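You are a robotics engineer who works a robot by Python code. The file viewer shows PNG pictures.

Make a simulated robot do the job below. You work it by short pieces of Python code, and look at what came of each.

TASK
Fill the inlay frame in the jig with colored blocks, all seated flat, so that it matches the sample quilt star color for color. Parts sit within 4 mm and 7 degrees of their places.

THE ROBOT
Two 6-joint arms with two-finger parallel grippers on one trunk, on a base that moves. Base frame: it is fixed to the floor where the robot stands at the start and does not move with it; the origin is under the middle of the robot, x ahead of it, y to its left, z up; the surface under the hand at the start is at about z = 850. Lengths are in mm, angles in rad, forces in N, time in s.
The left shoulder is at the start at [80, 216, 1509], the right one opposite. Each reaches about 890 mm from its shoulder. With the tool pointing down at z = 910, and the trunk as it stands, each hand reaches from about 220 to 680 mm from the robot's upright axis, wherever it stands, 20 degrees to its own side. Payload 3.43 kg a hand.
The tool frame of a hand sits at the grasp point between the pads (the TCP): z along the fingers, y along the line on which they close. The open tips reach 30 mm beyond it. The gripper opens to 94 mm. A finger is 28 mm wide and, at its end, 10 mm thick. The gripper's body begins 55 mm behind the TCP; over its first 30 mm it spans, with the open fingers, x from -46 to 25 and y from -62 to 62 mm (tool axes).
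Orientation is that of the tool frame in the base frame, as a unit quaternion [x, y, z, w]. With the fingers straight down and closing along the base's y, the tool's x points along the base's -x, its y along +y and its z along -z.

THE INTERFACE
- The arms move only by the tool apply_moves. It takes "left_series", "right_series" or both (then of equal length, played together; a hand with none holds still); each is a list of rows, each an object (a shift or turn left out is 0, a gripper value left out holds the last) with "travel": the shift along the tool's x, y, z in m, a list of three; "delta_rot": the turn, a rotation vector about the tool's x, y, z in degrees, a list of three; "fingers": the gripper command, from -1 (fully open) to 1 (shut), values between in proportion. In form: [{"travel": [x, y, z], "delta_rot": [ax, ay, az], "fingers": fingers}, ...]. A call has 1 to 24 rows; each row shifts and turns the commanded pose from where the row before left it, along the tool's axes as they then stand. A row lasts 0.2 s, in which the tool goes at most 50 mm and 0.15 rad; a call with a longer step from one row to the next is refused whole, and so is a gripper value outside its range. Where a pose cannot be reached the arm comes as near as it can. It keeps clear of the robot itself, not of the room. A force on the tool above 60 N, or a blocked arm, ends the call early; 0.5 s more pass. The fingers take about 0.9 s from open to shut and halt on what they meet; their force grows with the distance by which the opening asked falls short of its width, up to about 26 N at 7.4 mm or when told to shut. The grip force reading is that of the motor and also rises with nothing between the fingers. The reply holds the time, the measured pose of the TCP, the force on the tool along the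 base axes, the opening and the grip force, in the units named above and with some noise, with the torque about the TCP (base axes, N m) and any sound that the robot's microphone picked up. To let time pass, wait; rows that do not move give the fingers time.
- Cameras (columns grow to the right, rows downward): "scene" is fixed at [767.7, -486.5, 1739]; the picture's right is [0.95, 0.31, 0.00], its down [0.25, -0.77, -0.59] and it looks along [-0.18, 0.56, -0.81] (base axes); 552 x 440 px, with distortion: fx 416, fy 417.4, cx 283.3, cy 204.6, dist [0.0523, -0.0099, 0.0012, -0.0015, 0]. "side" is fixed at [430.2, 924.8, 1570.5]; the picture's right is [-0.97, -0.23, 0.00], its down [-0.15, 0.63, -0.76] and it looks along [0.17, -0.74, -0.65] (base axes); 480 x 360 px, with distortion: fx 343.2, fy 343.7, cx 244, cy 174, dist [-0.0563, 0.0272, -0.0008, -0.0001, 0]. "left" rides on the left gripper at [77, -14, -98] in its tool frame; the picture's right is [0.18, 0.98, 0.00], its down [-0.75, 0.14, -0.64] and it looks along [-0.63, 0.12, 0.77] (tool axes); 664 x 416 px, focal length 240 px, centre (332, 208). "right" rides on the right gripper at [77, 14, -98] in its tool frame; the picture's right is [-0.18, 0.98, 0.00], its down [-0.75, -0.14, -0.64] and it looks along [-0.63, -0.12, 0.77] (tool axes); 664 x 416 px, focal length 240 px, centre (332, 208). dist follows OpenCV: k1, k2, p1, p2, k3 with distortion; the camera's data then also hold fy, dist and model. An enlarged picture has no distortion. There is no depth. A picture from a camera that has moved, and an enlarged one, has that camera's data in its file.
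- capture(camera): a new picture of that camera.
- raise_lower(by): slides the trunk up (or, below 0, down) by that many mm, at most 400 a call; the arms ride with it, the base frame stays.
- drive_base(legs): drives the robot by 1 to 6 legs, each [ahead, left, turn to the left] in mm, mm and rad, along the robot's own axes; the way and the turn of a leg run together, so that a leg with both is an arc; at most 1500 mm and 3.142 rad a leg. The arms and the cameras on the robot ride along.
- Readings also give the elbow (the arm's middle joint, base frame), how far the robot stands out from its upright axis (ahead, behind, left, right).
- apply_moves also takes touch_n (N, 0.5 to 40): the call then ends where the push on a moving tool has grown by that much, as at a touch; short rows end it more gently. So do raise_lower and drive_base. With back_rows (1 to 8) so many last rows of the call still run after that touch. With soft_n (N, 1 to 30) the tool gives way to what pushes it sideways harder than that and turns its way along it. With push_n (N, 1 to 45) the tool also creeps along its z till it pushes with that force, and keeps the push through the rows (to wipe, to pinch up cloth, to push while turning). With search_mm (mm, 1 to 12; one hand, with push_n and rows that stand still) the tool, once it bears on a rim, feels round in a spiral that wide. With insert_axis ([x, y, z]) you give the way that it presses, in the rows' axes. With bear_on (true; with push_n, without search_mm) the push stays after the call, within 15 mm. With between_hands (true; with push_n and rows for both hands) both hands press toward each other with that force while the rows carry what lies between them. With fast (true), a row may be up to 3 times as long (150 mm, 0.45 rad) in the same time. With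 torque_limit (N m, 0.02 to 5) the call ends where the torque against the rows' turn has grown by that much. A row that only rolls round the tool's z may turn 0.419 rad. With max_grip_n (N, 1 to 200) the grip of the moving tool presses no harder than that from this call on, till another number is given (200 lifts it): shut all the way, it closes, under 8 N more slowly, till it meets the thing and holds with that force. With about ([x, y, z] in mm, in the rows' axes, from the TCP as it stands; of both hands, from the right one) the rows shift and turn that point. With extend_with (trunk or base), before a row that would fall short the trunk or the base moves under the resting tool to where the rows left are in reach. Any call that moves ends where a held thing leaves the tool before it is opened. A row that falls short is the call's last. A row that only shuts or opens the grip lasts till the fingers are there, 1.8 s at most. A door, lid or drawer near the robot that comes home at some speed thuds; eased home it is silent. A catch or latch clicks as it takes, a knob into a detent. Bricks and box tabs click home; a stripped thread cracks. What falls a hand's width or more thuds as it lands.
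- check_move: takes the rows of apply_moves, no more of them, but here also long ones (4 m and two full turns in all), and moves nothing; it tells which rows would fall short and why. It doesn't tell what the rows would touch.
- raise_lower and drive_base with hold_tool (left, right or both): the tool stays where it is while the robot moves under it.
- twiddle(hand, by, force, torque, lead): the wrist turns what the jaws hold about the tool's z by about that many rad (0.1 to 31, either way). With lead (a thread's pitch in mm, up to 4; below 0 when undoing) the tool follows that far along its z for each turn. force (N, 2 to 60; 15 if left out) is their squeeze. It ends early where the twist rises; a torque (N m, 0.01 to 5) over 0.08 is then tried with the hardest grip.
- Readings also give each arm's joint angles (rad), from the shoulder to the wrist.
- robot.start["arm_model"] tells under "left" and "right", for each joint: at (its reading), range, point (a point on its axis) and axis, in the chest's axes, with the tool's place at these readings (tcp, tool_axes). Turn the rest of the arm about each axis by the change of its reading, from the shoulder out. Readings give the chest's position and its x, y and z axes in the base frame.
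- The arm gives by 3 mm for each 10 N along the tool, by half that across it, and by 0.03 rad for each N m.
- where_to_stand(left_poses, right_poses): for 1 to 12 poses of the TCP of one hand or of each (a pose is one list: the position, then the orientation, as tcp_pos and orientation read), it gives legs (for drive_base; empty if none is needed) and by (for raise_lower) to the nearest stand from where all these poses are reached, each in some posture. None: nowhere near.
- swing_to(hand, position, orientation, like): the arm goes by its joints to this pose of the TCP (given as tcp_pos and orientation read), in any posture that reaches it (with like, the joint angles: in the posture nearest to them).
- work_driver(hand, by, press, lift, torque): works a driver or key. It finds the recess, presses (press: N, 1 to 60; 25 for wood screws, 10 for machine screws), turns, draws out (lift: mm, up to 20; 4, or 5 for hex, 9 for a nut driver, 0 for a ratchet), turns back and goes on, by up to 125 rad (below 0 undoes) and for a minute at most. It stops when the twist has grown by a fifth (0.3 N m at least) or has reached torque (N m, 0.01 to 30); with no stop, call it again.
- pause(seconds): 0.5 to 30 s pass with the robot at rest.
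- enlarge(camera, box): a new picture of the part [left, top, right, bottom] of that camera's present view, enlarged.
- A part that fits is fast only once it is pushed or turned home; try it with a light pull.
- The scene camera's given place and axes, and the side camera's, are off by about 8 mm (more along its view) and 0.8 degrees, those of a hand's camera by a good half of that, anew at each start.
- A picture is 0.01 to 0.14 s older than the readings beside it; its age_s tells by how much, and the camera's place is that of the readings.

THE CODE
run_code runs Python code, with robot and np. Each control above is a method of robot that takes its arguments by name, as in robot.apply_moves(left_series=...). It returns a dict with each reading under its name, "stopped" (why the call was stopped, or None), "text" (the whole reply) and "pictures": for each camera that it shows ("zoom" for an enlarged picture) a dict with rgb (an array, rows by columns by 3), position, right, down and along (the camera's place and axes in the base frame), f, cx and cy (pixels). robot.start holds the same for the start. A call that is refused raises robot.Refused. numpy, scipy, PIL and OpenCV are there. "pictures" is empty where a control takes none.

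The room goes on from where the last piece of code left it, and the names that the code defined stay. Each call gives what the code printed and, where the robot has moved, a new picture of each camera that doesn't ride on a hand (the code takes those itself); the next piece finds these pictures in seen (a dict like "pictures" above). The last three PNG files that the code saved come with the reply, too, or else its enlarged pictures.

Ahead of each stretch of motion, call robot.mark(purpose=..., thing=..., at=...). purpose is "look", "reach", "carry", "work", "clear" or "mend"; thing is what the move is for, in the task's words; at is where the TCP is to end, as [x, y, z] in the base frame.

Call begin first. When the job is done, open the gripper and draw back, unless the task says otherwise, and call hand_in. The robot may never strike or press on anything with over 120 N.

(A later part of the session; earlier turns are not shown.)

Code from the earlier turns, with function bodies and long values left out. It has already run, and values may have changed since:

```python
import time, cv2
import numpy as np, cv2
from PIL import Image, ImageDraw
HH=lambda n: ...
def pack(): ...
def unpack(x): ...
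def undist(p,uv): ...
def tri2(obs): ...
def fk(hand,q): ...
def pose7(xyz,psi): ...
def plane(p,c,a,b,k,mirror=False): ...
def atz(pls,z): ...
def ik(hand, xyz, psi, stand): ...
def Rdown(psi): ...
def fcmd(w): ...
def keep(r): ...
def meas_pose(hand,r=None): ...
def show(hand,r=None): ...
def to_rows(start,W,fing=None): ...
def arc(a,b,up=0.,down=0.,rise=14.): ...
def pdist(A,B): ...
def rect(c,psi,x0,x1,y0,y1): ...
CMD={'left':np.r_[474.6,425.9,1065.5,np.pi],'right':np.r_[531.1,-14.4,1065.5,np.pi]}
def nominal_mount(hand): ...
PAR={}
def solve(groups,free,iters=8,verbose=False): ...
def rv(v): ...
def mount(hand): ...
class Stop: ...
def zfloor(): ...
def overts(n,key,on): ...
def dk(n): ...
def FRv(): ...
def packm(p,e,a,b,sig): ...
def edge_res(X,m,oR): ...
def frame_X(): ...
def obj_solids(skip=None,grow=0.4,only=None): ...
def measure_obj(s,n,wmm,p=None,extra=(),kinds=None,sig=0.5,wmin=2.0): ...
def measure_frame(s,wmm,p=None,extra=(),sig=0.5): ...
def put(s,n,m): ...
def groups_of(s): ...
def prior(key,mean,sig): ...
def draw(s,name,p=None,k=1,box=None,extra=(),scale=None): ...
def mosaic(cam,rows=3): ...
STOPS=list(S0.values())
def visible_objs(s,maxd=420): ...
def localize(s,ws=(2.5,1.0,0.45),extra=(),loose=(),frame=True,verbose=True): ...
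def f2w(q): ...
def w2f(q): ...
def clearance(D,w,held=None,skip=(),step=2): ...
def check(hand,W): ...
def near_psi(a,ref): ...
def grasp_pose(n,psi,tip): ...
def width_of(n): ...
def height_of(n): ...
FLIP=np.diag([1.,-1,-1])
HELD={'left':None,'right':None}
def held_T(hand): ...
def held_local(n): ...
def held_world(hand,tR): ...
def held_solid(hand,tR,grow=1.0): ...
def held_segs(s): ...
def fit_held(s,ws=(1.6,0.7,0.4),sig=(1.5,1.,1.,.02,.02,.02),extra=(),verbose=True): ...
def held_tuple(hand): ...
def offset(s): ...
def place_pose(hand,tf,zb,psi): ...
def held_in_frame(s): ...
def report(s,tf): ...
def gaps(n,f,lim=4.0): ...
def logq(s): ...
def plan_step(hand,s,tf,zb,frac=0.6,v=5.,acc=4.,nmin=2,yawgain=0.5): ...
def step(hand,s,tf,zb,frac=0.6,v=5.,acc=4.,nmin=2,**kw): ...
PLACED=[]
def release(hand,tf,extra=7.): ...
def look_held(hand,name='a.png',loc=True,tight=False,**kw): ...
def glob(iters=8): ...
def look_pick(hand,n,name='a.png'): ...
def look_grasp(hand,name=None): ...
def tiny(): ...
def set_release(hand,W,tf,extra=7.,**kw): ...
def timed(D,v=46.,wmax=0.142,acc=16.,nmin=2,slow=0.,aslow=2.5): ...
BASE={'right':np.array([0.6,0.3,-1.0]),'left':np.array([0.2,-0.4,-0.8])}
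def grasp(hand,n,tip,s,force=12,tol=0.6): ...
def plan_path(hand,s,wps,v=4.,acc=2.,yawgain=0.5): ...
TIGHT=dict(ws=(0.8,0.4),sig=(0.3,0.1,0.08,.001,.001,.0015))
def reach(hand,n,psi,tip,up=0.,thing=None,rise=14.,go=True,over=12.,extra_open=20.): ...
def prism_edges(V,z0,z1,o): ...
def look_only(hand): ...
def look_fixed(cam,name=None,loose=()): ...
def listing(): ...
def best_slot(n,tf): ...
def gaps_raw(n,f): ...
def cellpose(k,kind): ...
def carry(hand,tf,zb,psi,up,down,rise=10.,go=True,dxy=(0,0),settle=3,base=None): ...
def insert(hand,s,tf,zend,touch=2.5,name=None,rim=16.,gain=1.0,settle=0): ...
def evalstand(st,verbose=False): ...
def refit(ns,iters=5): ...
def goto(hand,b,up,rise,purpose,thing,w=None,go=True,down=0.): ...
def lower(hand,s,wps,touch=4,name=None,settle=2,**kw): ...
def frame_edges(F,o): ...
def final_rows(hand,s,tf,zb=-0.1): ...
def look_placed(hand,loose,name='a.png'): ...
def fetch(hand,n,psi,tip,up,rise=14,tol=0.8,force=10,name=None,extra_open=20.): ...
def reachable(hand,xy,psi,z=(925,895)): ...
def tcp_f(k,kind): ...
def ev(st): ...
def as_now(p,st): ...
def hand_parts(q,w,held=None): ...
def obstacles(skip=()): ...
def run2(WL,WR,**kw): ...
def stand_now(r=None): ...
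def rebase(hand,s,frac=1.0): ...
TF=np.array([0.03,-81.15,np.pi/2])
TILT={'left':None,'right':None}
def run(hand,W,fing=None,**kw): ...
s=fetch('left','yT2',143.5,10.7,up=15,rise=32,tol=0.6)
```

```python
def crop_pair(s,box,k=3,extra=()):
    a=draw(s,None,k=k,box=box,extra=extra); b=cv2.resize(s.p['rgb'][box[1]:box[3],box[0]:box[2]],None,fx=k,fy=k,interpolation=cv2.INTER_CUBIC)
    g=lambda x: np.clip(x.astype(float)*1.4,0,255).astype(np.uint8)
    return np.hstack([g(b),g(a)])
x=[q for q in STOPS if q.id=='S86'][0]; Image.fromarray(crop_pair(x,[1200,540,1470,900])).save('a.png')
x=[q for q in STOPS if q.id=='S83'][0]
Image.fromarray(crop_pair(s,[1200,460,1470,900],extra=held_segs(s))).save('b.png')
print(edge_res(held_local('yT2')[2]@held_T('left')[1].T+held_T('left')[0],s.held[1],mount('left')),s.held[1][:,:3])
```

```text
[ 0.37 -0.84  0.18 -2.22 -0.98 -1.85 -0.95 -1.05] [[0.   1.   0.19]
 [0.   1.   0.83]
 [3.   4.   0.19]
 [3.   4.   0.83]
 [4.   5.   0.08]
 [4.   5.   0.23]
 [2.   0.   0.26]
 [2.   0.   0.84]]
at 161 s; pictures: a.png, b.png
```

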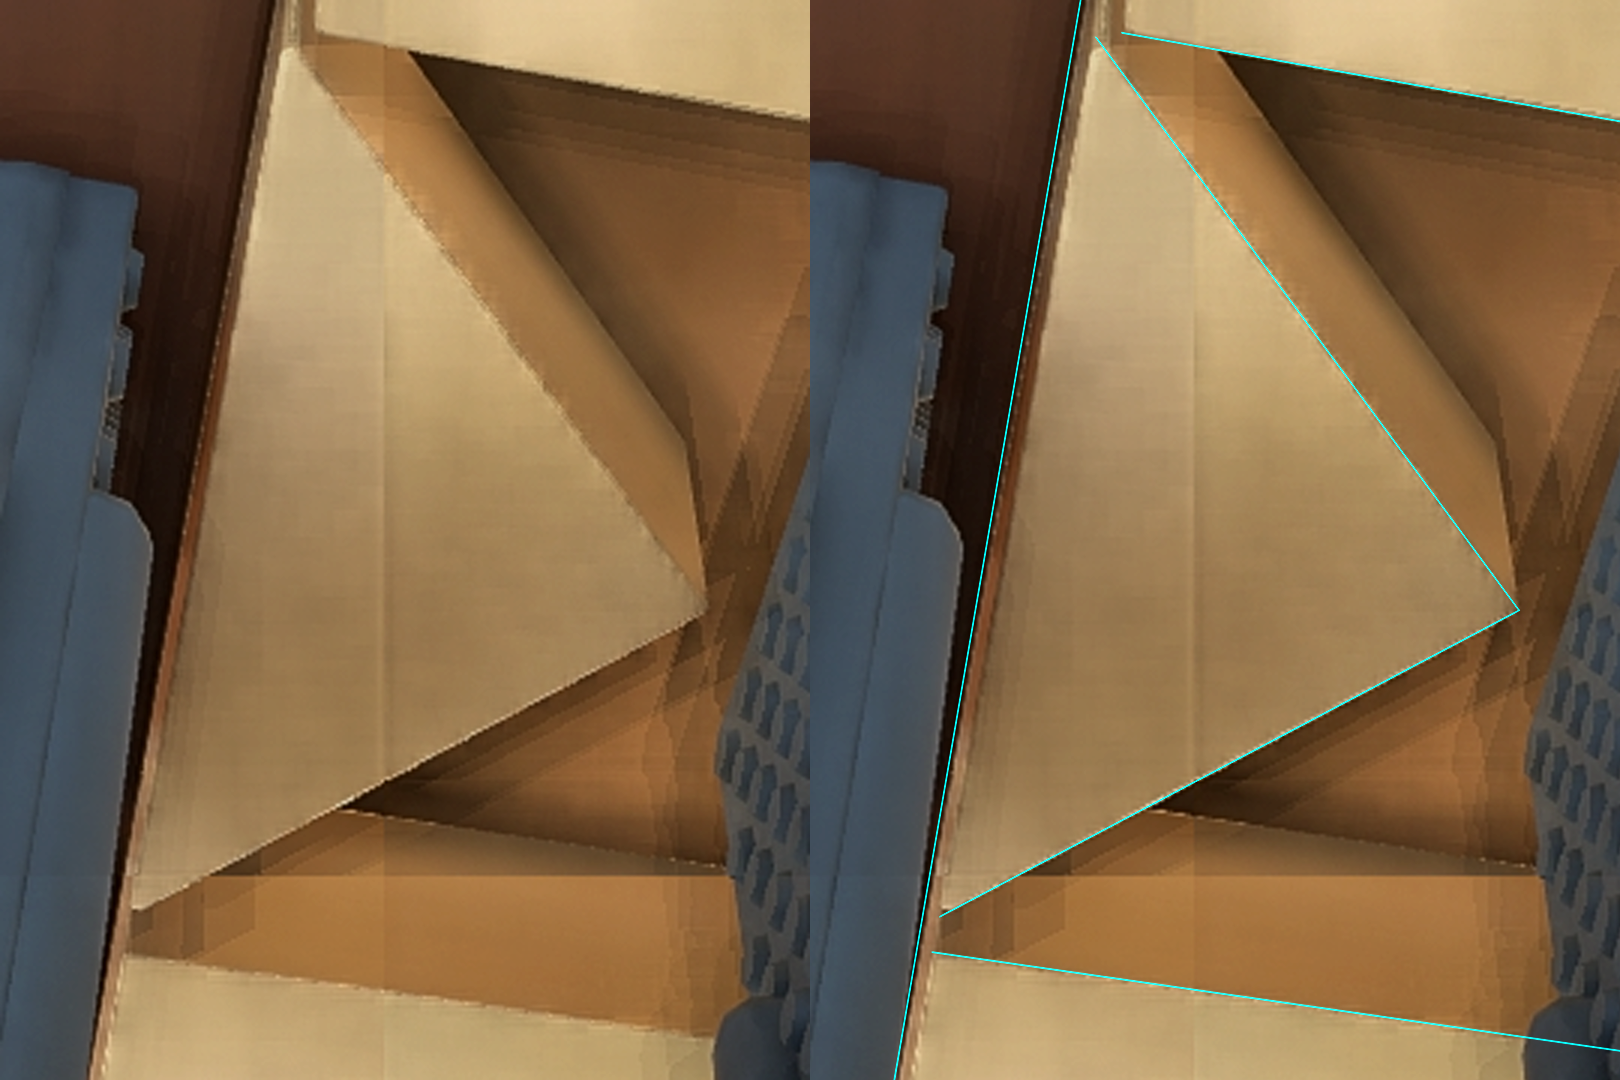

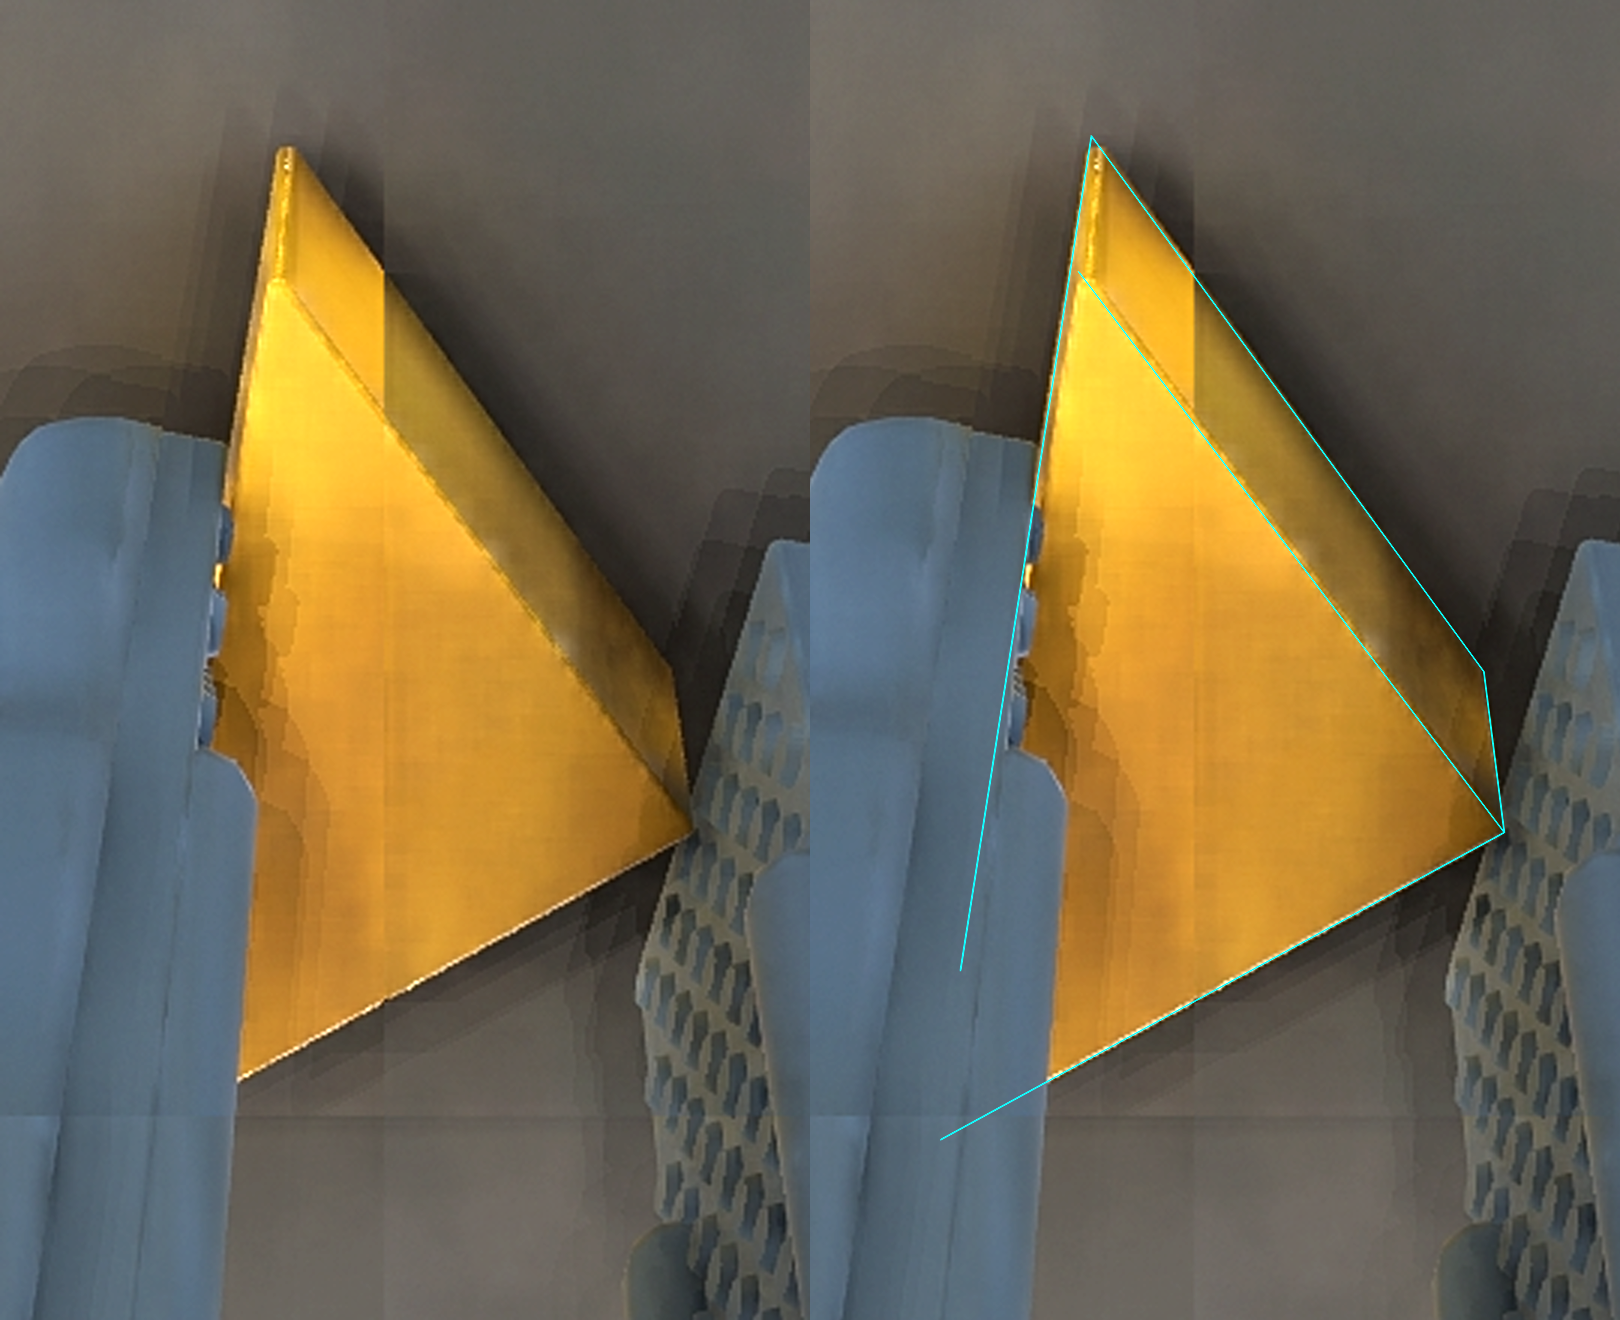

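```python
t0=time.time()
sg_=[q for q in STOPS]; 
glob(4); print(time.time()-t0); listing()
def refit_held(hand,s,sig=(1.,0.5,0.4,.003,.003,.01)):
    localize(s,ws=(0.8,0.45),extra=[held_solid(hand,s.tool(),2.5)]); t,R=s.tool(); q=PAR['H'+hand]; q[2]=PAR['zt'][0]-t[2]; print('z from table',q[2]); fit_held(s,ws=(1.0,0.4),sig=sig)
refit_held('left',s)
def look_grasp(hand,name=None):
    s=Stop(hand,mosaic(hand)); n=HELD[hand]
    localize(s,ws=(2.5,1.0,0.45),extra=[held_solid(hand,s.tool(),2.5)]); logq(s)
    t,R=s.tool(); Rh=R@FLIP; up=Rh.T@[0,0,1.]
    q=PAR['H'+hand]; q[2]=PAR['zt'][0]-t[2]; q[3]=0; q[4]=up[0]; print('z from table',q[2].round(2))
    fit_held(s,ws=(2.2,0.8,0.4),sig=(2.,1.,0.4,.003,.003,.03))
    if name: draw(s,name,extra=held_segs(s),box=[500,0,2156,1100],scale=0.7)
    return s
TF=np.array([0.15,27.6,np.pi/2])
W=carry('left',TF,19.5,np.radians(166.8),up=22,down=10,rise=14,dxy=(0,-0.3))
s=look_held('left',**TIGHT); e=report(s,TF); STOPS.append(s)
```

```text
n 3648 med 0.66 out 40
Cscene [-4.18 -4.32 -4.23  0.34 -0.43  0.14] +- [0.33 0.33 0.32 0.02 0.02 0.01]
Cside [ 4.41  0.89 -3.91 -0.29  0.14 -0.09] +- [0.55 0.43 0.38 0.02 0.03 0.02]
Cleft [-2.41 -2.18 -1.81 -0.23 -0.43 -0.33] +- [0.09 0.1  0.15 0.02 0.02 0.02]
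Cright [ 1.28  3.41 -3.99  0.32  0.01  0.27] +- [0.1  0.1  0.14 0.02 0.02 0.02]
zt [850.17] +- [0.14]
FP [484.96  79.27 -13.27] +- [0.08 0.08 0.02]
FD [ 81.52 100.87   6.13  11.46] +- [0.02 0.03 0.02 0.03]
DSl [53.35 15.52] +- [0.02 0.01]
DSh [53.22 25.8 ] +- [0.05 0.05]
DTl [52.32 15.62] +- [0.02 0.01]
DTh [51.77 25.84] +- [0.02 0.02]
pad [13.89] +- [0.08]
gap [0.89] +- [0.08]
11.71753191947937
cS3 [-54.38 -53.38] 0.26 {'near': 0.29, 'right': 1.29, 'yT1': 1.87, 'cT2': 0.91, 'cT4': 1.21}
cS4 [ 54.47 -54.43] -0.06 {'far': 0.3, 'right': 0.34, 'cT1': 2.14, 'yT4': 1.07}
cS1 [54.53 54.41] -0.1 {'far': 0.22, 'left': 0.34, 'cT1': 1.41, 'cT3': 1.99, 'bT3': 0.66}
cT1 [81.05  0.32] 0.46 {'far': 0.14, 'cS1': 1.41, 'bT3': 0.73, 'yT4': 1.09, 'cS4': 2.14}
yT4 [28.35 -0.7 ] -0.21 {'cT1': 1.09, 'bT3': 1.24, 'cS4': 1.07}
bT3 [54.4  27.09] -0.24 {'far': 0.97, 'cT1': 0.73, 'cS1': 0.66, 'yT4': 1.24}
cT2 [-81.02   0.04] 0.16 {'near': 0.3, 'yT1': 2.13, 'cS2': 1.4, 'cS3': 0.91}
yT1 [-26.99   1.12] -0.06 {'cT2': 2.13, 'cS2': 0.97, 'cS3': 1.87}
cS2 [-54.44  54.25] 0.37 {'left': 0.38, 'near': 0.19, 'yT1': 0.97, 'cT2': 1.4, 'cT3': 1.93}
cT3 [-0.05 80.95] 0.11 {'left': 0.4, 'cS1': 1.99, 'cS2': 1.93}
cT4 [ -1.11 -81.07] -0.02 {'right': 0.32, 'cS3': 1.21}
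n 38 med 0.89 out 3
left S89 true-cmd [-1.02 -0.08  0.22] [-0.36 -0.08  0.  ] sd [0.04 0.06 0.11] | read-true [-0.28 -0.55  1.19] [ 0.31 -0.91 -0.14] [ 0.02 -0.06 -0.04]
z from table -40.74261059834248
n 8 med 0.42 out 0
in hand yT2 [ -0.98  13.04 -40.16] [  0.04  -0.16 -89.63] sd [0.18 0.07 0.28] [0.16 0.15 0.16] tips over base 10.16
rows 15 psi [143.59 166.36] clear arc (3.7, 'held', 'bT3', 199) end (1.5, 'held', 'bT3', 4) ztop 935.0 | every row is in reach
Traceback (most recent call last):
  File "code85", line 17, in <module>
    W=carry('left',TF,19.5,np.radians(166.8),up=22,down=10,rise=14,dxy=(0,-0.3))
  File "code54", line 39, in carry
    assert c1[0]>6 and c2[0]>2.5 and 'every row is in reach' in c['text']
           ^^^^^^^^^^^^^^^^^^^^^^^^^^^^^^^^^^^^^^^^^^^^^^^^^^^^^^^^^^^^^^
AssertionError
at 161 s; pictures: scene, side
```

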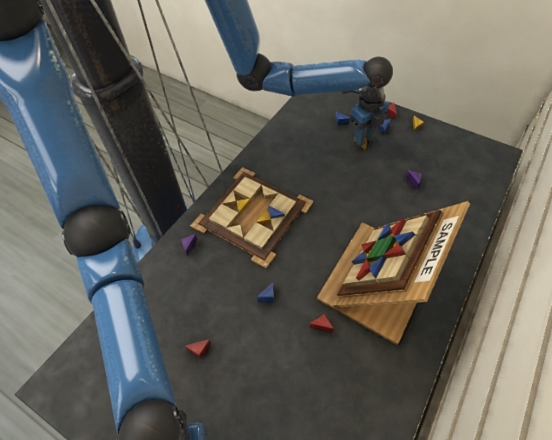

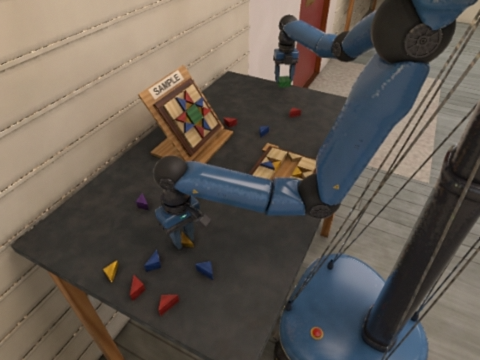

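```python
W=carry('left',TF,19.5,np.radians(166.8),up=22,down=14,rise=10,dxy=(-1.5,-0.3))
s=look_held('left',**TIGHT); e=report(s,TF); STOPS.append(s)
```

```text
rows 15 psi [143.59 166.36] clear arc (7.7, 'held', 'bT3', 199) end (2.8, 'held', 'bT3', 6) ztop 936.0 | every row is in reach
left t=165.1 at [492.  118.2 915.5] psi 166.45 meas-cmd [-0.03 -0.85 -0.46] 0.09 tilt [ 0.2  -0.25] w 25.9 gf 9.0 F [0.6, 0.7, 0.3] chest 1410.9 stop None
n 8 med 0.7 out 0
in hand yT2 [ -0.79  13.08 -40.18] [  0.06  -0.14 -89.62] sd [0.07 0.04 0.08] [0.06 0.06 0.07] tips over base 10.18
n 102 med 0.5 out 1
left S90 true-cmd [-0.4  -0.53 -0.34] [-0.16 -0.15  0.1 ] sd [0.03 0.03 0.03] | read-true [ 0.36 -0.32 -0.12] [ 0.27 -0.88  0.13] [-0.    0.06  0.02]
held at [-1.66 26.57] err [-1.81 -1.03  0.11] base over floor 19.17 corners [19.09 19.15 19.19]
gaps {'cS1': 3.5, 'yT1': -0.64, 'cT3': 2.84, 'cS2': 0.9, 'bT3': 3.24}
  radial,tang,z [ 0.18 -0.64 -0.34] q [ -600.   -99.  2016.     0. -1913.   688.] dq mrad [ 5.  -1.1 -3.   0.   8.1 -1.6]
at 165 s; pictures: scene, side, a.png
```

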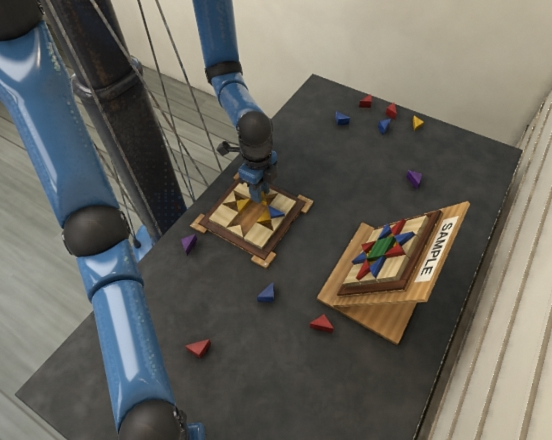

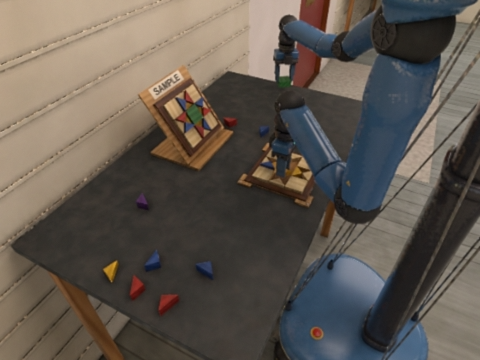

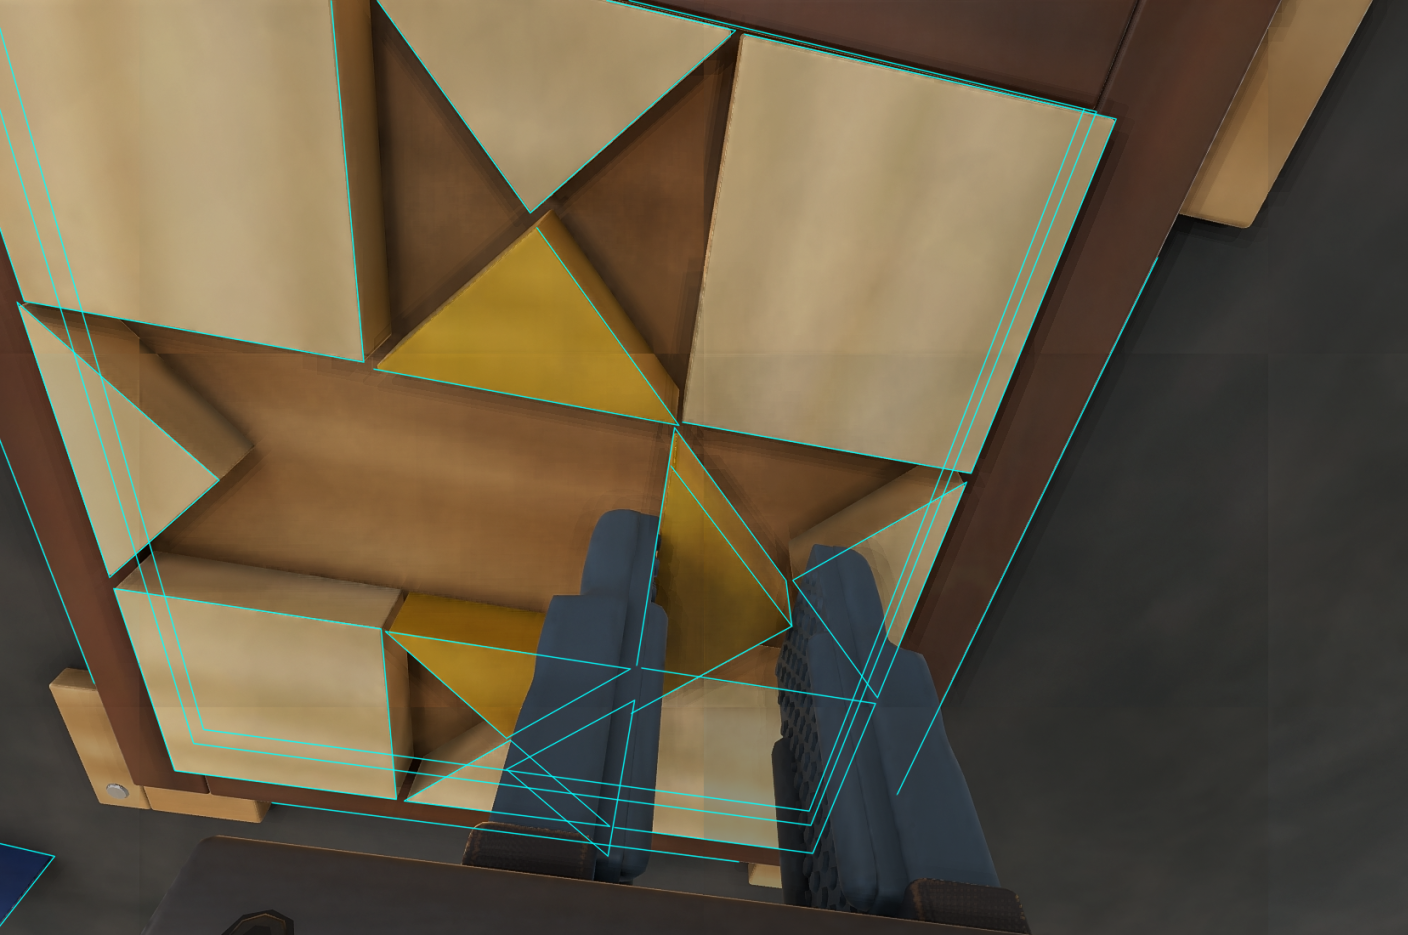

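```python
s=lower('left',s,[(TF+[0.15,0,0],18.0),(TF+[0.1,0,0],15),(TF,6.9)],settle=3,touch=3,v=3)
```

```text
path [  1.99   0.59 -12.27] 0.0 6
left t=167.1 at [495.7 119.4 902.7] psi 166.45 meas-cmd [ 1.67 -0.24 -0.99] 0.09 tilt [ 0.2  -0.25] w 25.9 gf 8.9 F [-0.8, -0.1, 0.0] chest 1410.9 stop None
n 8 med 1.29 out 0
in hand yT2 [ -0.94  13.02 -40.13] [  0.08  -0.12 -89.6 ] sd [0.07 0.04 0.08] [0.06 0.06 0.08] tips over base 10.13
n 96 med 0.53 out 1
left S91 true-cmd [ 0.69 -0.54  0.4 ] [-0.16 -0.19  0.12] sd [0.02 0.02 0.03] | read-true [ 0.98  0.3  -1.38] [ 0.02  0.07 -0.9 ] [-0.06  0.08  0.02]
held at [ 1.4  27.92] err [1.25 0.32 0.15] base over floor 7.68 corners [7.59 7.63 7.73]
gaps {'cS1': 0.45, 'yT1': 2.32, 'cT3': 1.62, 'cS2': 3.03, 'bT3': 0.79, 'yT4': 2.65}
  radial,tang,z [0.85 0.23 0.4 ] q [ -592.  -101.  1983.     0. -1876.   679.] dq mrad [ 6.8  2.2 -2.   0.   5.8 -4.4]
at 167 s; pictures: scene, side, z.png
```

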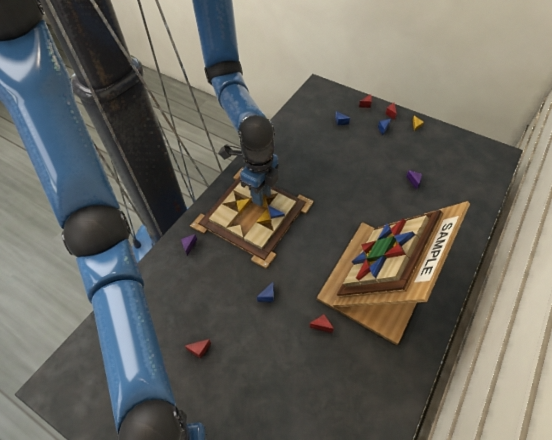

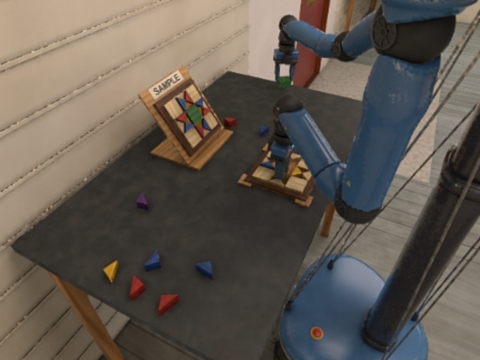

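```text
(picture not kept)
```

```python
import inspect
print(TF, held_in_frame(s)[:2]); print(gaps('yT2',TF))
s=lower('left',s,[(np.array(TF)+[0.35,0,0],7.0)],touch=None,v=2,settle=3,name='a.png')
print(gaps('yT2',held_in_frame(s)[0]))
```

```text
[ 0.15 27.6   1.57] (array([ 1.4 , 27.92,  1.57]), np.float64(7.6797283317858955))
{'cS1': 1.7, 'yT1': 1.07, 'cT3': 1.01, 'cS2': 1.78, 'bT3': 1.26, 'yT4': 2.27}
path [-0.95 -0.1  -0.68] 0.0 2
left t=168.2 at [493.8 119.7 902.6] psi 166.45 meas-cmd [ 0.72  0.16 -0.41] 0.09 tilt [ 0.2  -0.25] w 25.9 gf 9.1 F [0.1, -1.2, 0.0] chest 1410.9 stop None
n 8 med 1.13 out 0
in hand yT2 [ -0.96  13.   -40.1 ] [  0.1   -0.11 -89.58] sd [0.07 0.04 0.08] [0.06 0.06 0.08] tips over base 10.1
n 94 med 0.59 out 0
left S92 true-cmd [ 0.15 -0.54  0.48] [-0.16 -0.19  0.12] sd [0.02 0.02 0.03] | read-true [ 0.57  0.7  -0.89] [-1.63 -0.1   0.16] [-0.04  0.1   0.02]
held at [-0.01 27.49] err [-0.16 -0.11  0.17] base over floor 7.11 corners [7.02 7.06 7.17]
gaps {'cS1': 1.86, 'yT1': 0.91, 'cT3': 1.05, 'cS2': 1.62, 'bT3': 1.4, 'yT4': 2.43}
  radial,tang,z [ 0.52 -0.21  0.48] q [ -595.  -105.  1983.     0. -1874.   682.] dq mrad [ 6.4 -0.1 -1.6  0.   5.6 -4. ]
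{'cS1': 1.86, 'yT1': 0.91, 'cT3': 1.05, 'cS2': 1.62, 'bT3': 1.4, 'yT4': 2.43}
at 168 s; pictures: scene, side, a.png
```

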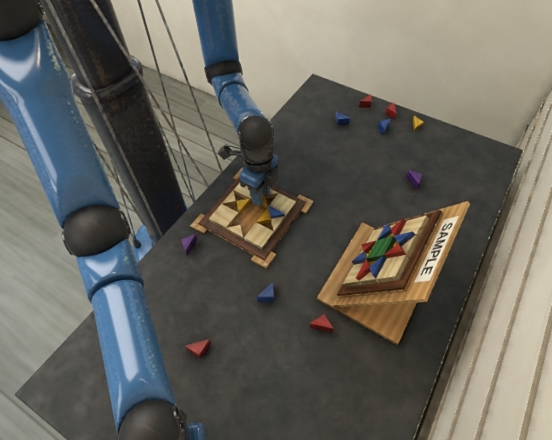

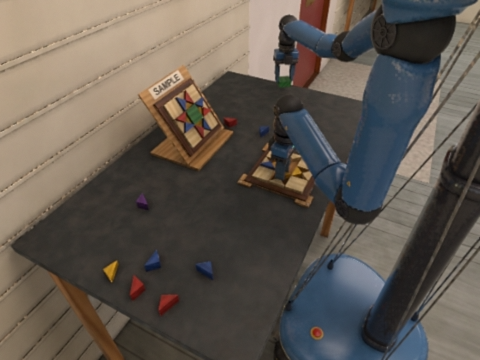

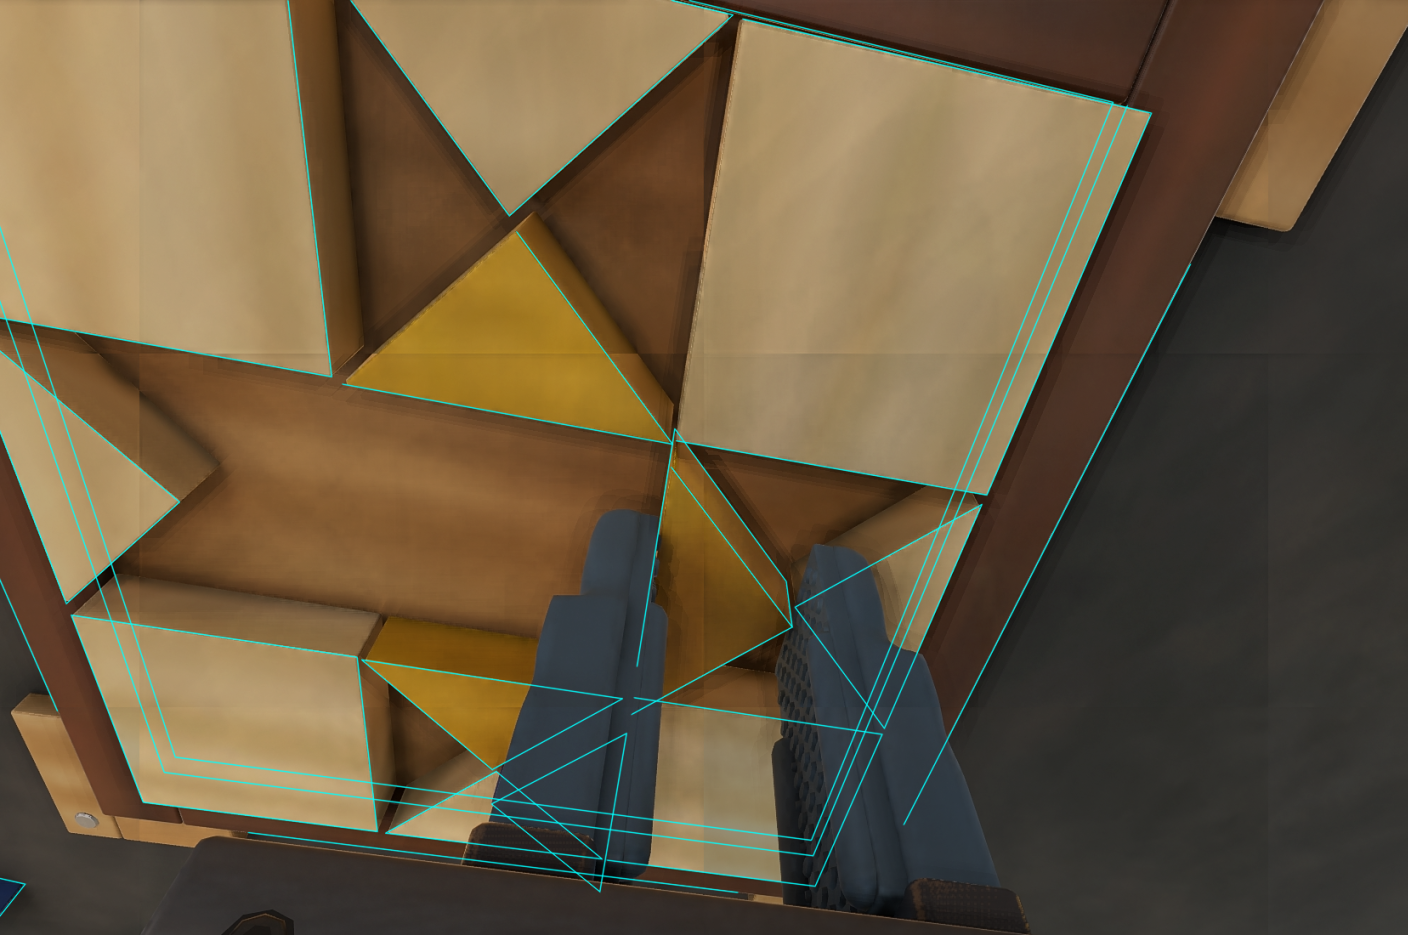

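```python
f,_,_=held_in_frame(s); release('left',f,extra=8); s=look_placed('left',['yT2'])
listing()
W=reach('left','yT3',np.radians(102.3),10.7,up=16,go=False)
```

```text
left t=169.0 at [494.  119.5 902.4] psi 166.45 meas-cmd [ 0.92 -0.04 -0.61] 0.09 tilt [ 0.2  -0.25] w 33.9 gf 0.1 F [0.7, -0.3, 0.5] chest 1410.9 stop None
n 106 med 0.62 out 0
left S93 true-cmd [ 0.36 -0.77  0.23] [-0.14 -0.2   0.12] sd [0.02 0.02 0.03] | read-true [ 0.56  0.73 -0.84] [-1.65 -0.06  0.2 ] [-0.06  0.11  0.02]
  radial,tang,z [ 0.84 -0.18  0.23] q [ -595.  -103.  1981.     0. -1873.   682.] dq mrad [ 6.4  1.9 -3.6  0.   6.6 -4. ]
yT2 at [ 0.56 27.25] -0.05 {'cS1': 1.36, 'yT1': 1.48, 'cT3': 1.56, 'cS2': 2.19, 'bT3': 1.23, 'yT4': 1.89} edges 5 0.64
cS3 [-54.38 -53.38] 0.26 {'near': 0.29, 'right': 1.29, 'yT1': 1.87, 'cT2': 0.91, 'cT4': 1.21}
cS4 [ 54.47 -54.43] -0.06 {'far': 0.3, 'right': 0.34, 'cT1': 2.14, 'yT4': 1.07}
cS1 [54.53 54.41] -0.1 {'far': 0.22, 'left': 0.34, 'cT1': 1.41, 'cT3': 1.99, 'yT2': 1.36, 'bT3': 0.66}
cT1 [81.05  0.32] 0.46 {'far': 0.14, 'cS1': 1.41, 'bT3': 0.73, 'yT4': 1.09, 'cS4': 2.14}
yT4 [28.35 -0.7 ] -0.21 {'cT1': 1.09, 'yT2': 1.89, 'bT3': 1.24, 'cS4': 1.07}
bT3 [54.4  27.09] -0.24 {'far': 0.97, 'cT1': 0.73, 'cS1': 0.66, 'yT2': 1.23, 'yT4': 1.24}
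cT2 [-81.02   0.04] 0.16 {'near': 0.3, 'yT1': 2.13, 'cS2': 1.4, 'cS3': 0.91}
yT1 [-26.99   1.12] -0.06 {'cT2': 2.13, 'yT2': 1.48, 'cS2': 0.97, 'cS3': 1.87}
cS2 [-54.44  54.25] 0.37 {'left': 0.38, 'near': 0.19, 'yT1': 0.97, 'cT2': 1.4, 'cT3': 1.93, 'yT2': 2.19}
cT3 [-0.05 80.95] 0.11 {'left': 0.4, 'cS1': 1.99, 'yT2': 1.56, 'cS2': 1.93}
cT4 [ -1.11 -81.07] -0.02 {'right': 0.32, 'cS3': 1.21}
yT2 [ 0.56 27.25] -0.05 {'cS1': 1.36, 'yT1': 1.48, 'cT3': 1.56, 'cS2': 2.19, 'bT3': 1.23, 'yT4': 1.89}
rows 17 psi [166.36 102.07] clear (10.7, 'tip', 'bT3', 20) (10.7, 'tip', 'bT3', 20) at grasp (27.8, 'fing', 'rT2', 0) ztop 928.0 | every row is in reach
at 169 s; pictures: scene, side, a.png
```

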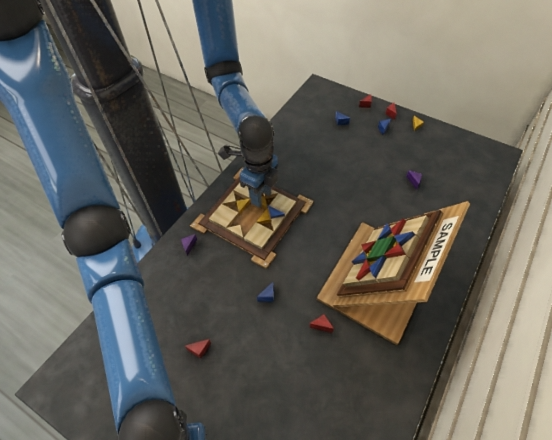

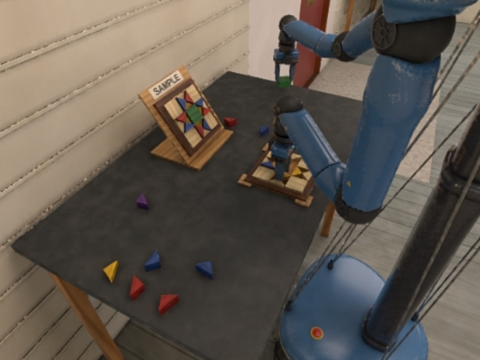

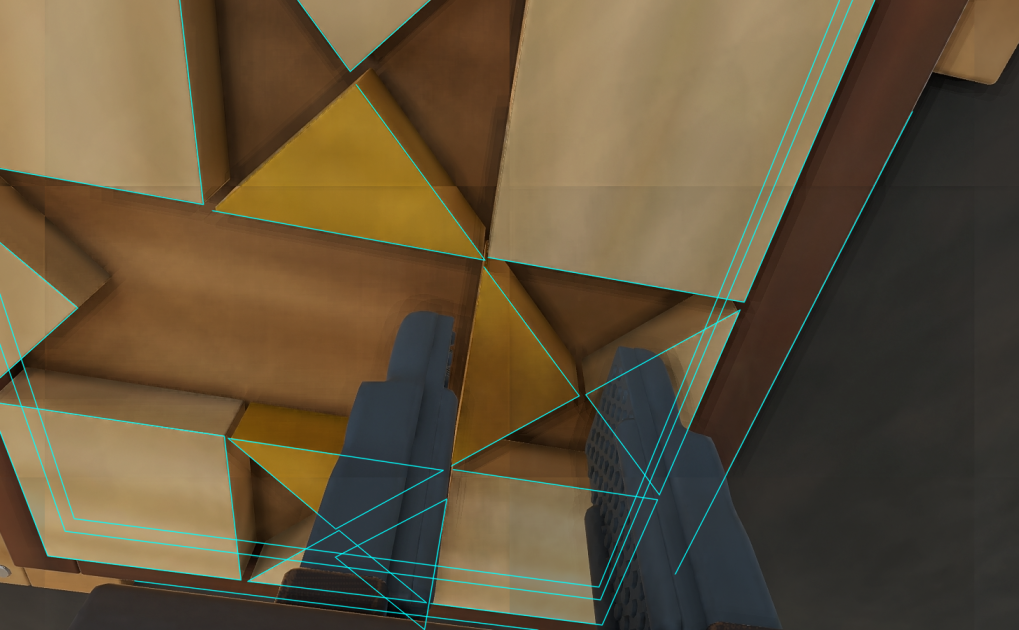

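```python
s=fetch('left','yT3',102.3,10.7,up=16,name='a.png')
TF=best_slot('yT3',cellpose(3,'y')); print(TF,cellpose(3,'y'))
W=carry('left',[0.7,-27.5,-np.pi/2],18.5,np.radians(-13.2),up=30,down=12,go=False)
```

```text
rows 17 psi [166.36 102.07] clear (10.7, 'tip', 'bT3', 20) (10.7, 'tip', 'bT3', 20) at grasp (27.8, 'fing', 'rT2', 0) ztop 928.0 | every row is in reach
left t=172.7 at [844.  550.1 908.2] psi 102.34 meas-cmd [-2.4   1.28  0.03] 0.27 tilt [-0.07 -0.09] w 45.5 gf 0.0 F [0.2, 1.0, -0.1] chest 1410.9 stop None
n 40 med 1.1 out 3
left S94 true-cmd [-2.37  0.43 -0.36] [-0.    0.08  0.24] sd [0.05 0.06 0.11] | read-true [-0.03  0.85  0.39] [-0.25  0.27 -0.01] [-0.07  0.09 -0.03]
  radial,tang,z [-2.11  1.16 -0.36] q [  644.   670.   895.     0. -1569. -1679.] dq mrad [  0.8   3.7 -13.4   0.    5.7   1.7]
yT3 moved by [ 0.37 -0.19] 0.11 edges 5 med 0.93
n 34 med 1.12 out 2
left S95 true-cmd [-1.12  0.11 -0.92] [-0.02  0.06  0.24] sd [0.06 0.07 0.12] | read-true [0.97 0.85 0.57] [-0.53  0.14  0.17] [ 0.02 -0.06 -0.04]
  radial,tang,z [-1.03  0.46 -0.92] q [  642.   693.   801.     0. -1494. -1676.] dq mrad [  0.3   9.3 -21.9   0.   12.6   1.3]
yT3 moved by [-0.31  0.04] 0.04 edges 5 med 0.67
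grasp error [ 0.37 -0.15 -0.74] 0.2
left t=175.7 at [847.3 548.3 889. ] psi 102.34 meas-cmd [-0.65 -0.14 -2.05] 0.16 tilt [-0.07 -0.09] w 25.7 gf 8.5 F [0.1, 0.8, -0.6] chest 1410.9 stop None
n 24 med 0.86 out 2
left S96 true-cmd [-1.29 -0.62 -1.76] [-0.03  0.14  0.19] sd [0.06 0.06 0.12] | read-true [ 0.64  0.49 -0.29] [-0.42  0.44  0.42] [ 0.07 -0.06  0.02]
  radial,tang,z [-1.43 -0.19 -1.76] q [  641.   695.   798.     0. -1492. -1674.] dq mrad [ -0.7  11.3 -24.9   0.   14.6   3.3]
z from table -39.12
n 8 med 0.6 out 0
in hand yT3 [  0.94  13.04 -39.  ] [ -0.14  -0.14 -89.7 ] sd [0.19 0.07 0.28] [0.16 0.16 0.17] tips over base 9.0
Traceback (most recent call last):
  File "code91", line 1, in <module>
    s=fetch('left','yT3',102.3,10.7,up=16,name='a.png')
  File "code68", line 7, in fetch
    assert abs(-30-PAR['H'+hand][2]-tip)<1.6 and abs(LAST[hand+'_grip_width']-width_of(n))<1.2
           ^^^^^^^^^^^^^^^^^^^^^^^^^^^^^^^^^^^^^^^^^^^^^^^^^^^^^^^^^^^^^^^^^^^^^^^^^^^^^^^^^^^
AssertionError
at 176 s; pictures: scene, side, b.png, a.png
```

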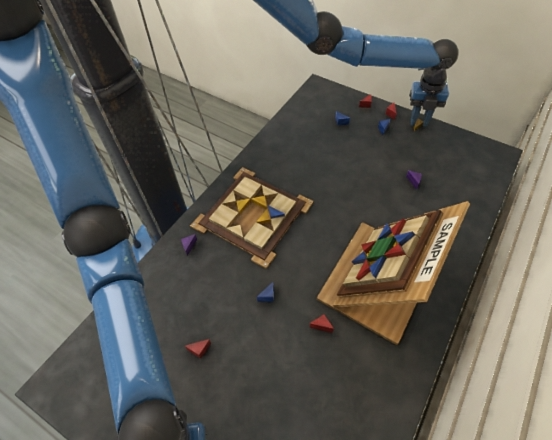

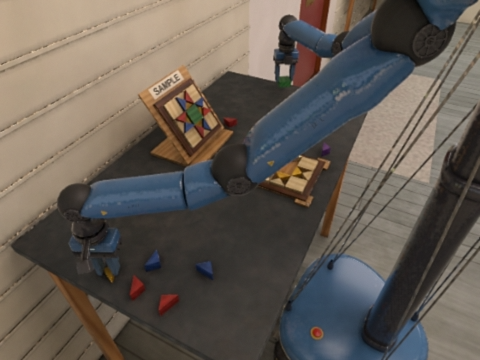

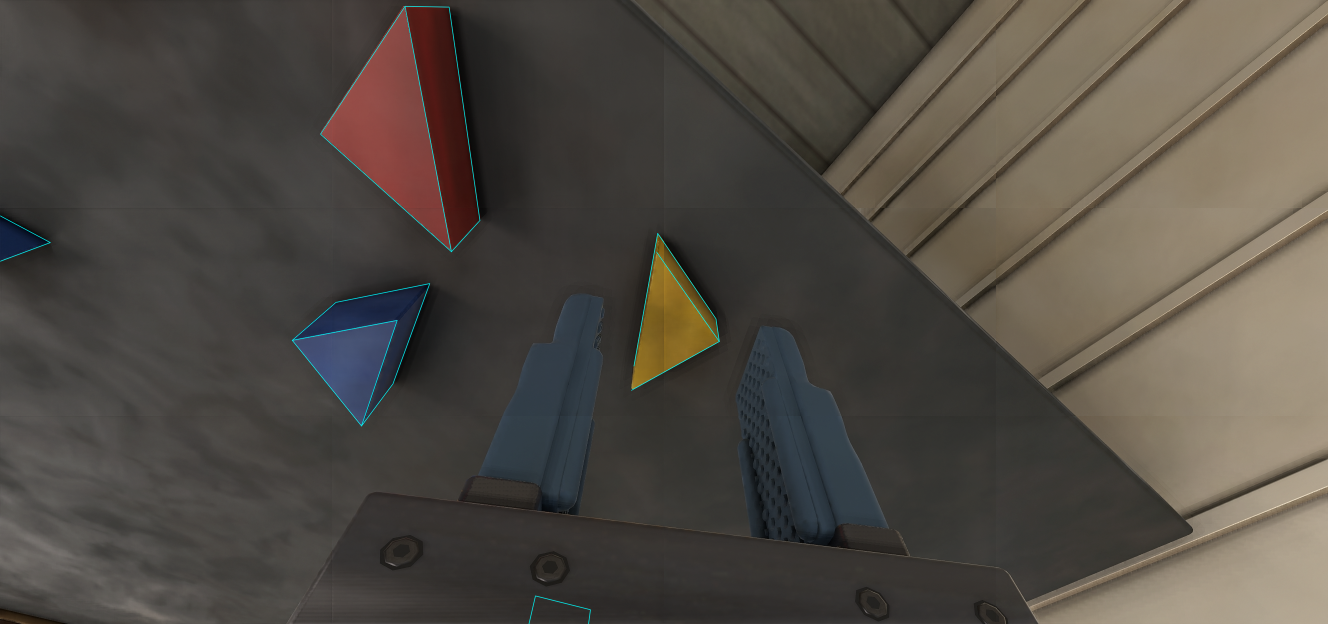

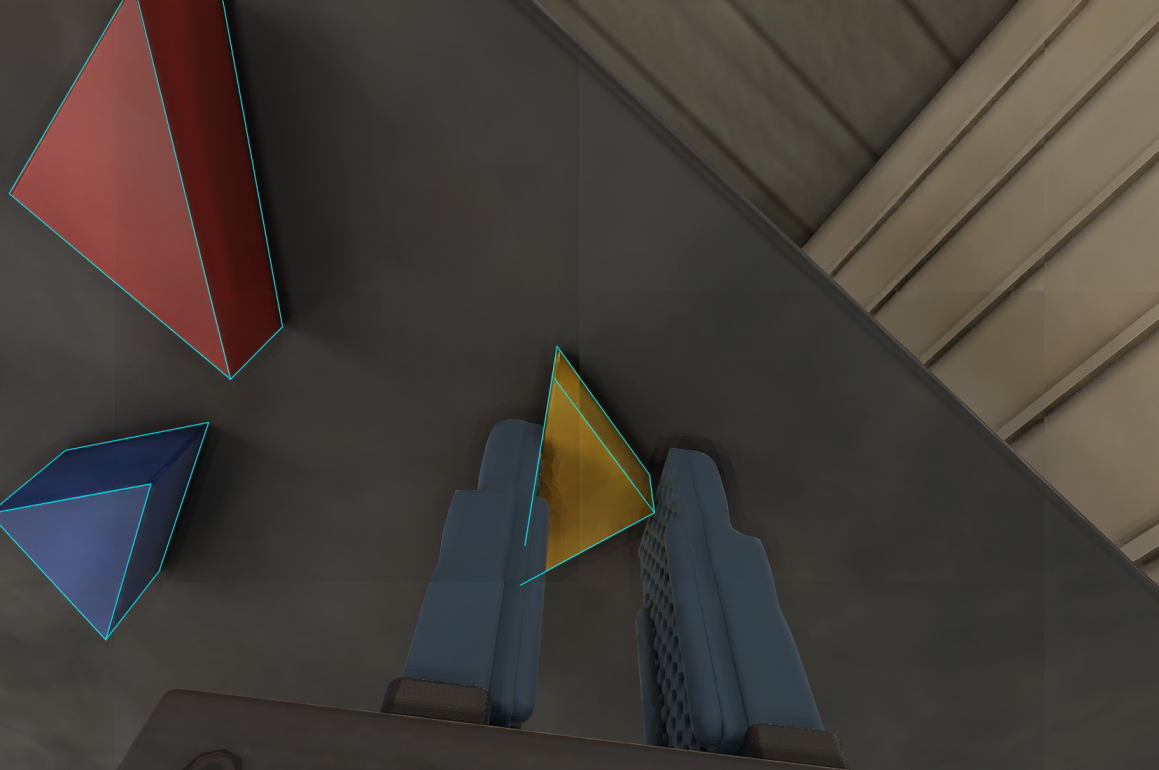

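```python
TF=best_slot('yT3',cellpose(3,'y')); print(TF,cellpose(3,'y'))
TF=np.array([0.7,-27.5,-np.pi/2]); print(gaps('yT3',TF))
W=carry('left',TF,18.5,np.radians(-13.2),up=32,down=14,go=False)
for st in STOPS[-30:]:
    if st.hand=='left' and hasattr(st,'cmd'): print(np.round(st.cmd[:3]),np.degrees(st.cmd[3]).round(),offset(st)[:3])
tiny()
```

```text
slot [  0.18 -27.06] 2.98 {'cS3': 2.08, 'yT4': 2.08}
[  0.18 -27.06   4.76] [ -0.   -27.4    4.71]
{'yT1': 2.59, 'cT4': 2.33, 'cS3': 2.57, 'yT4': 1.51, 'cS4': 1.17}
rows 21 psi [102.18 -13.56] clear arc (10.2, 'held', 'bT3', 172) end (2.9, 'held', 'yT4', 19) ztop 935.0 | every row is in reach
Traceback (most recent call last):
  File "code92", line 5, in <module>
    if st.hand=='left' and hasattr(st,'cmd'): print(np.round(st.cmd[:3]),np.degrees(st.cmd[3]).round(),offset(st)[:3])
       ^^^^^^^
AttributeError: 'Stop' object has no attribute 'hand'
at 176 s; pictures: scene, side
```

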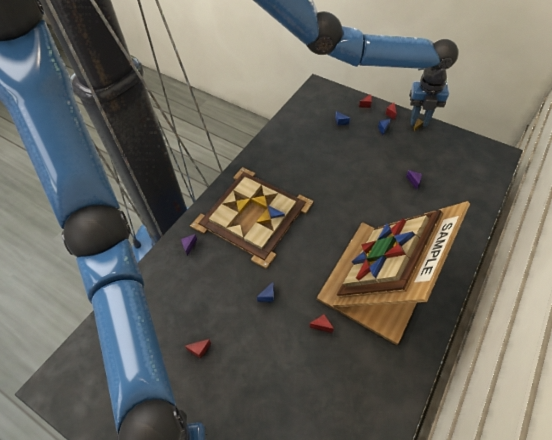

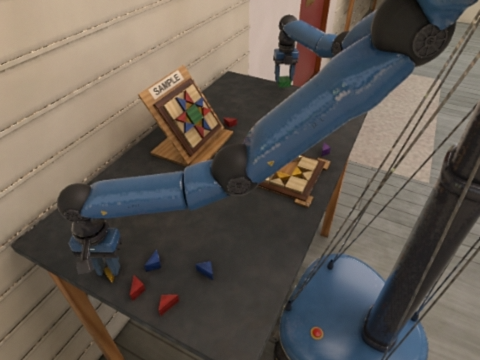

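```python
W=carry('left',TF,19,np.radians(-13.2),up=32,down=14)
s=look_held('left',name='a.png',**TIGHT); report(s,TF); STOPS.append(s)
```

```text
rows 21 psi [102.18 -13.56] clear arc (10.7, 'held', 'bT3', 172) end (3.4, 'held', 'yT4', 19) ztop 935.0 | every row is in reach
left t=180.6 at [475.5  39.6 915.1] psi -13.21 meas-cmd [ 0.14 -0.29  0.8 ] 0.35 tilt [0.03 0.23] w 25.7 gf 8.9 F [-0.1, 0.4, 1.1] chest 1410.9 stop None
n 8 med 0.49 out 0
in hand yT3 [  0.99  13.07 -39.01] [ -0.16  -0.16 -89.73] sd [0.07 0.04 0.08] [0.06 0.06 0.07] tips over base 9.01
n 112 med 0.76 out 3
left S97 true-cmd [ 0.58 -0.44  0.04] [ 0.12 -0.04  0.21] sd [0.03 0.02 0.03] | read-true [-0.44  0.16  0.77] [ 0.51  0.21 -1.38] [ 0.08 -0.08  0.04]
held at [  1.38 -27.68] err [ 0.68 -0.18  0.18] base over floor 19.05 corners [19.06 19.13 18.97]
gaps {'yT1': 2.86, 'cT4': 2.75, 'cS3': 3.25, 'yT4': 0.86, 'cS4': 0.49}
  radial,tang,z [0.66 0.31 0.04] q [ -764.    63.  1836.    -2. -1899. -2288.] dq mrad [ 5.9  3.9 -5.6 -2.   1.7 -2.2]
at 181 s; pictures: scene, side, a.png
```

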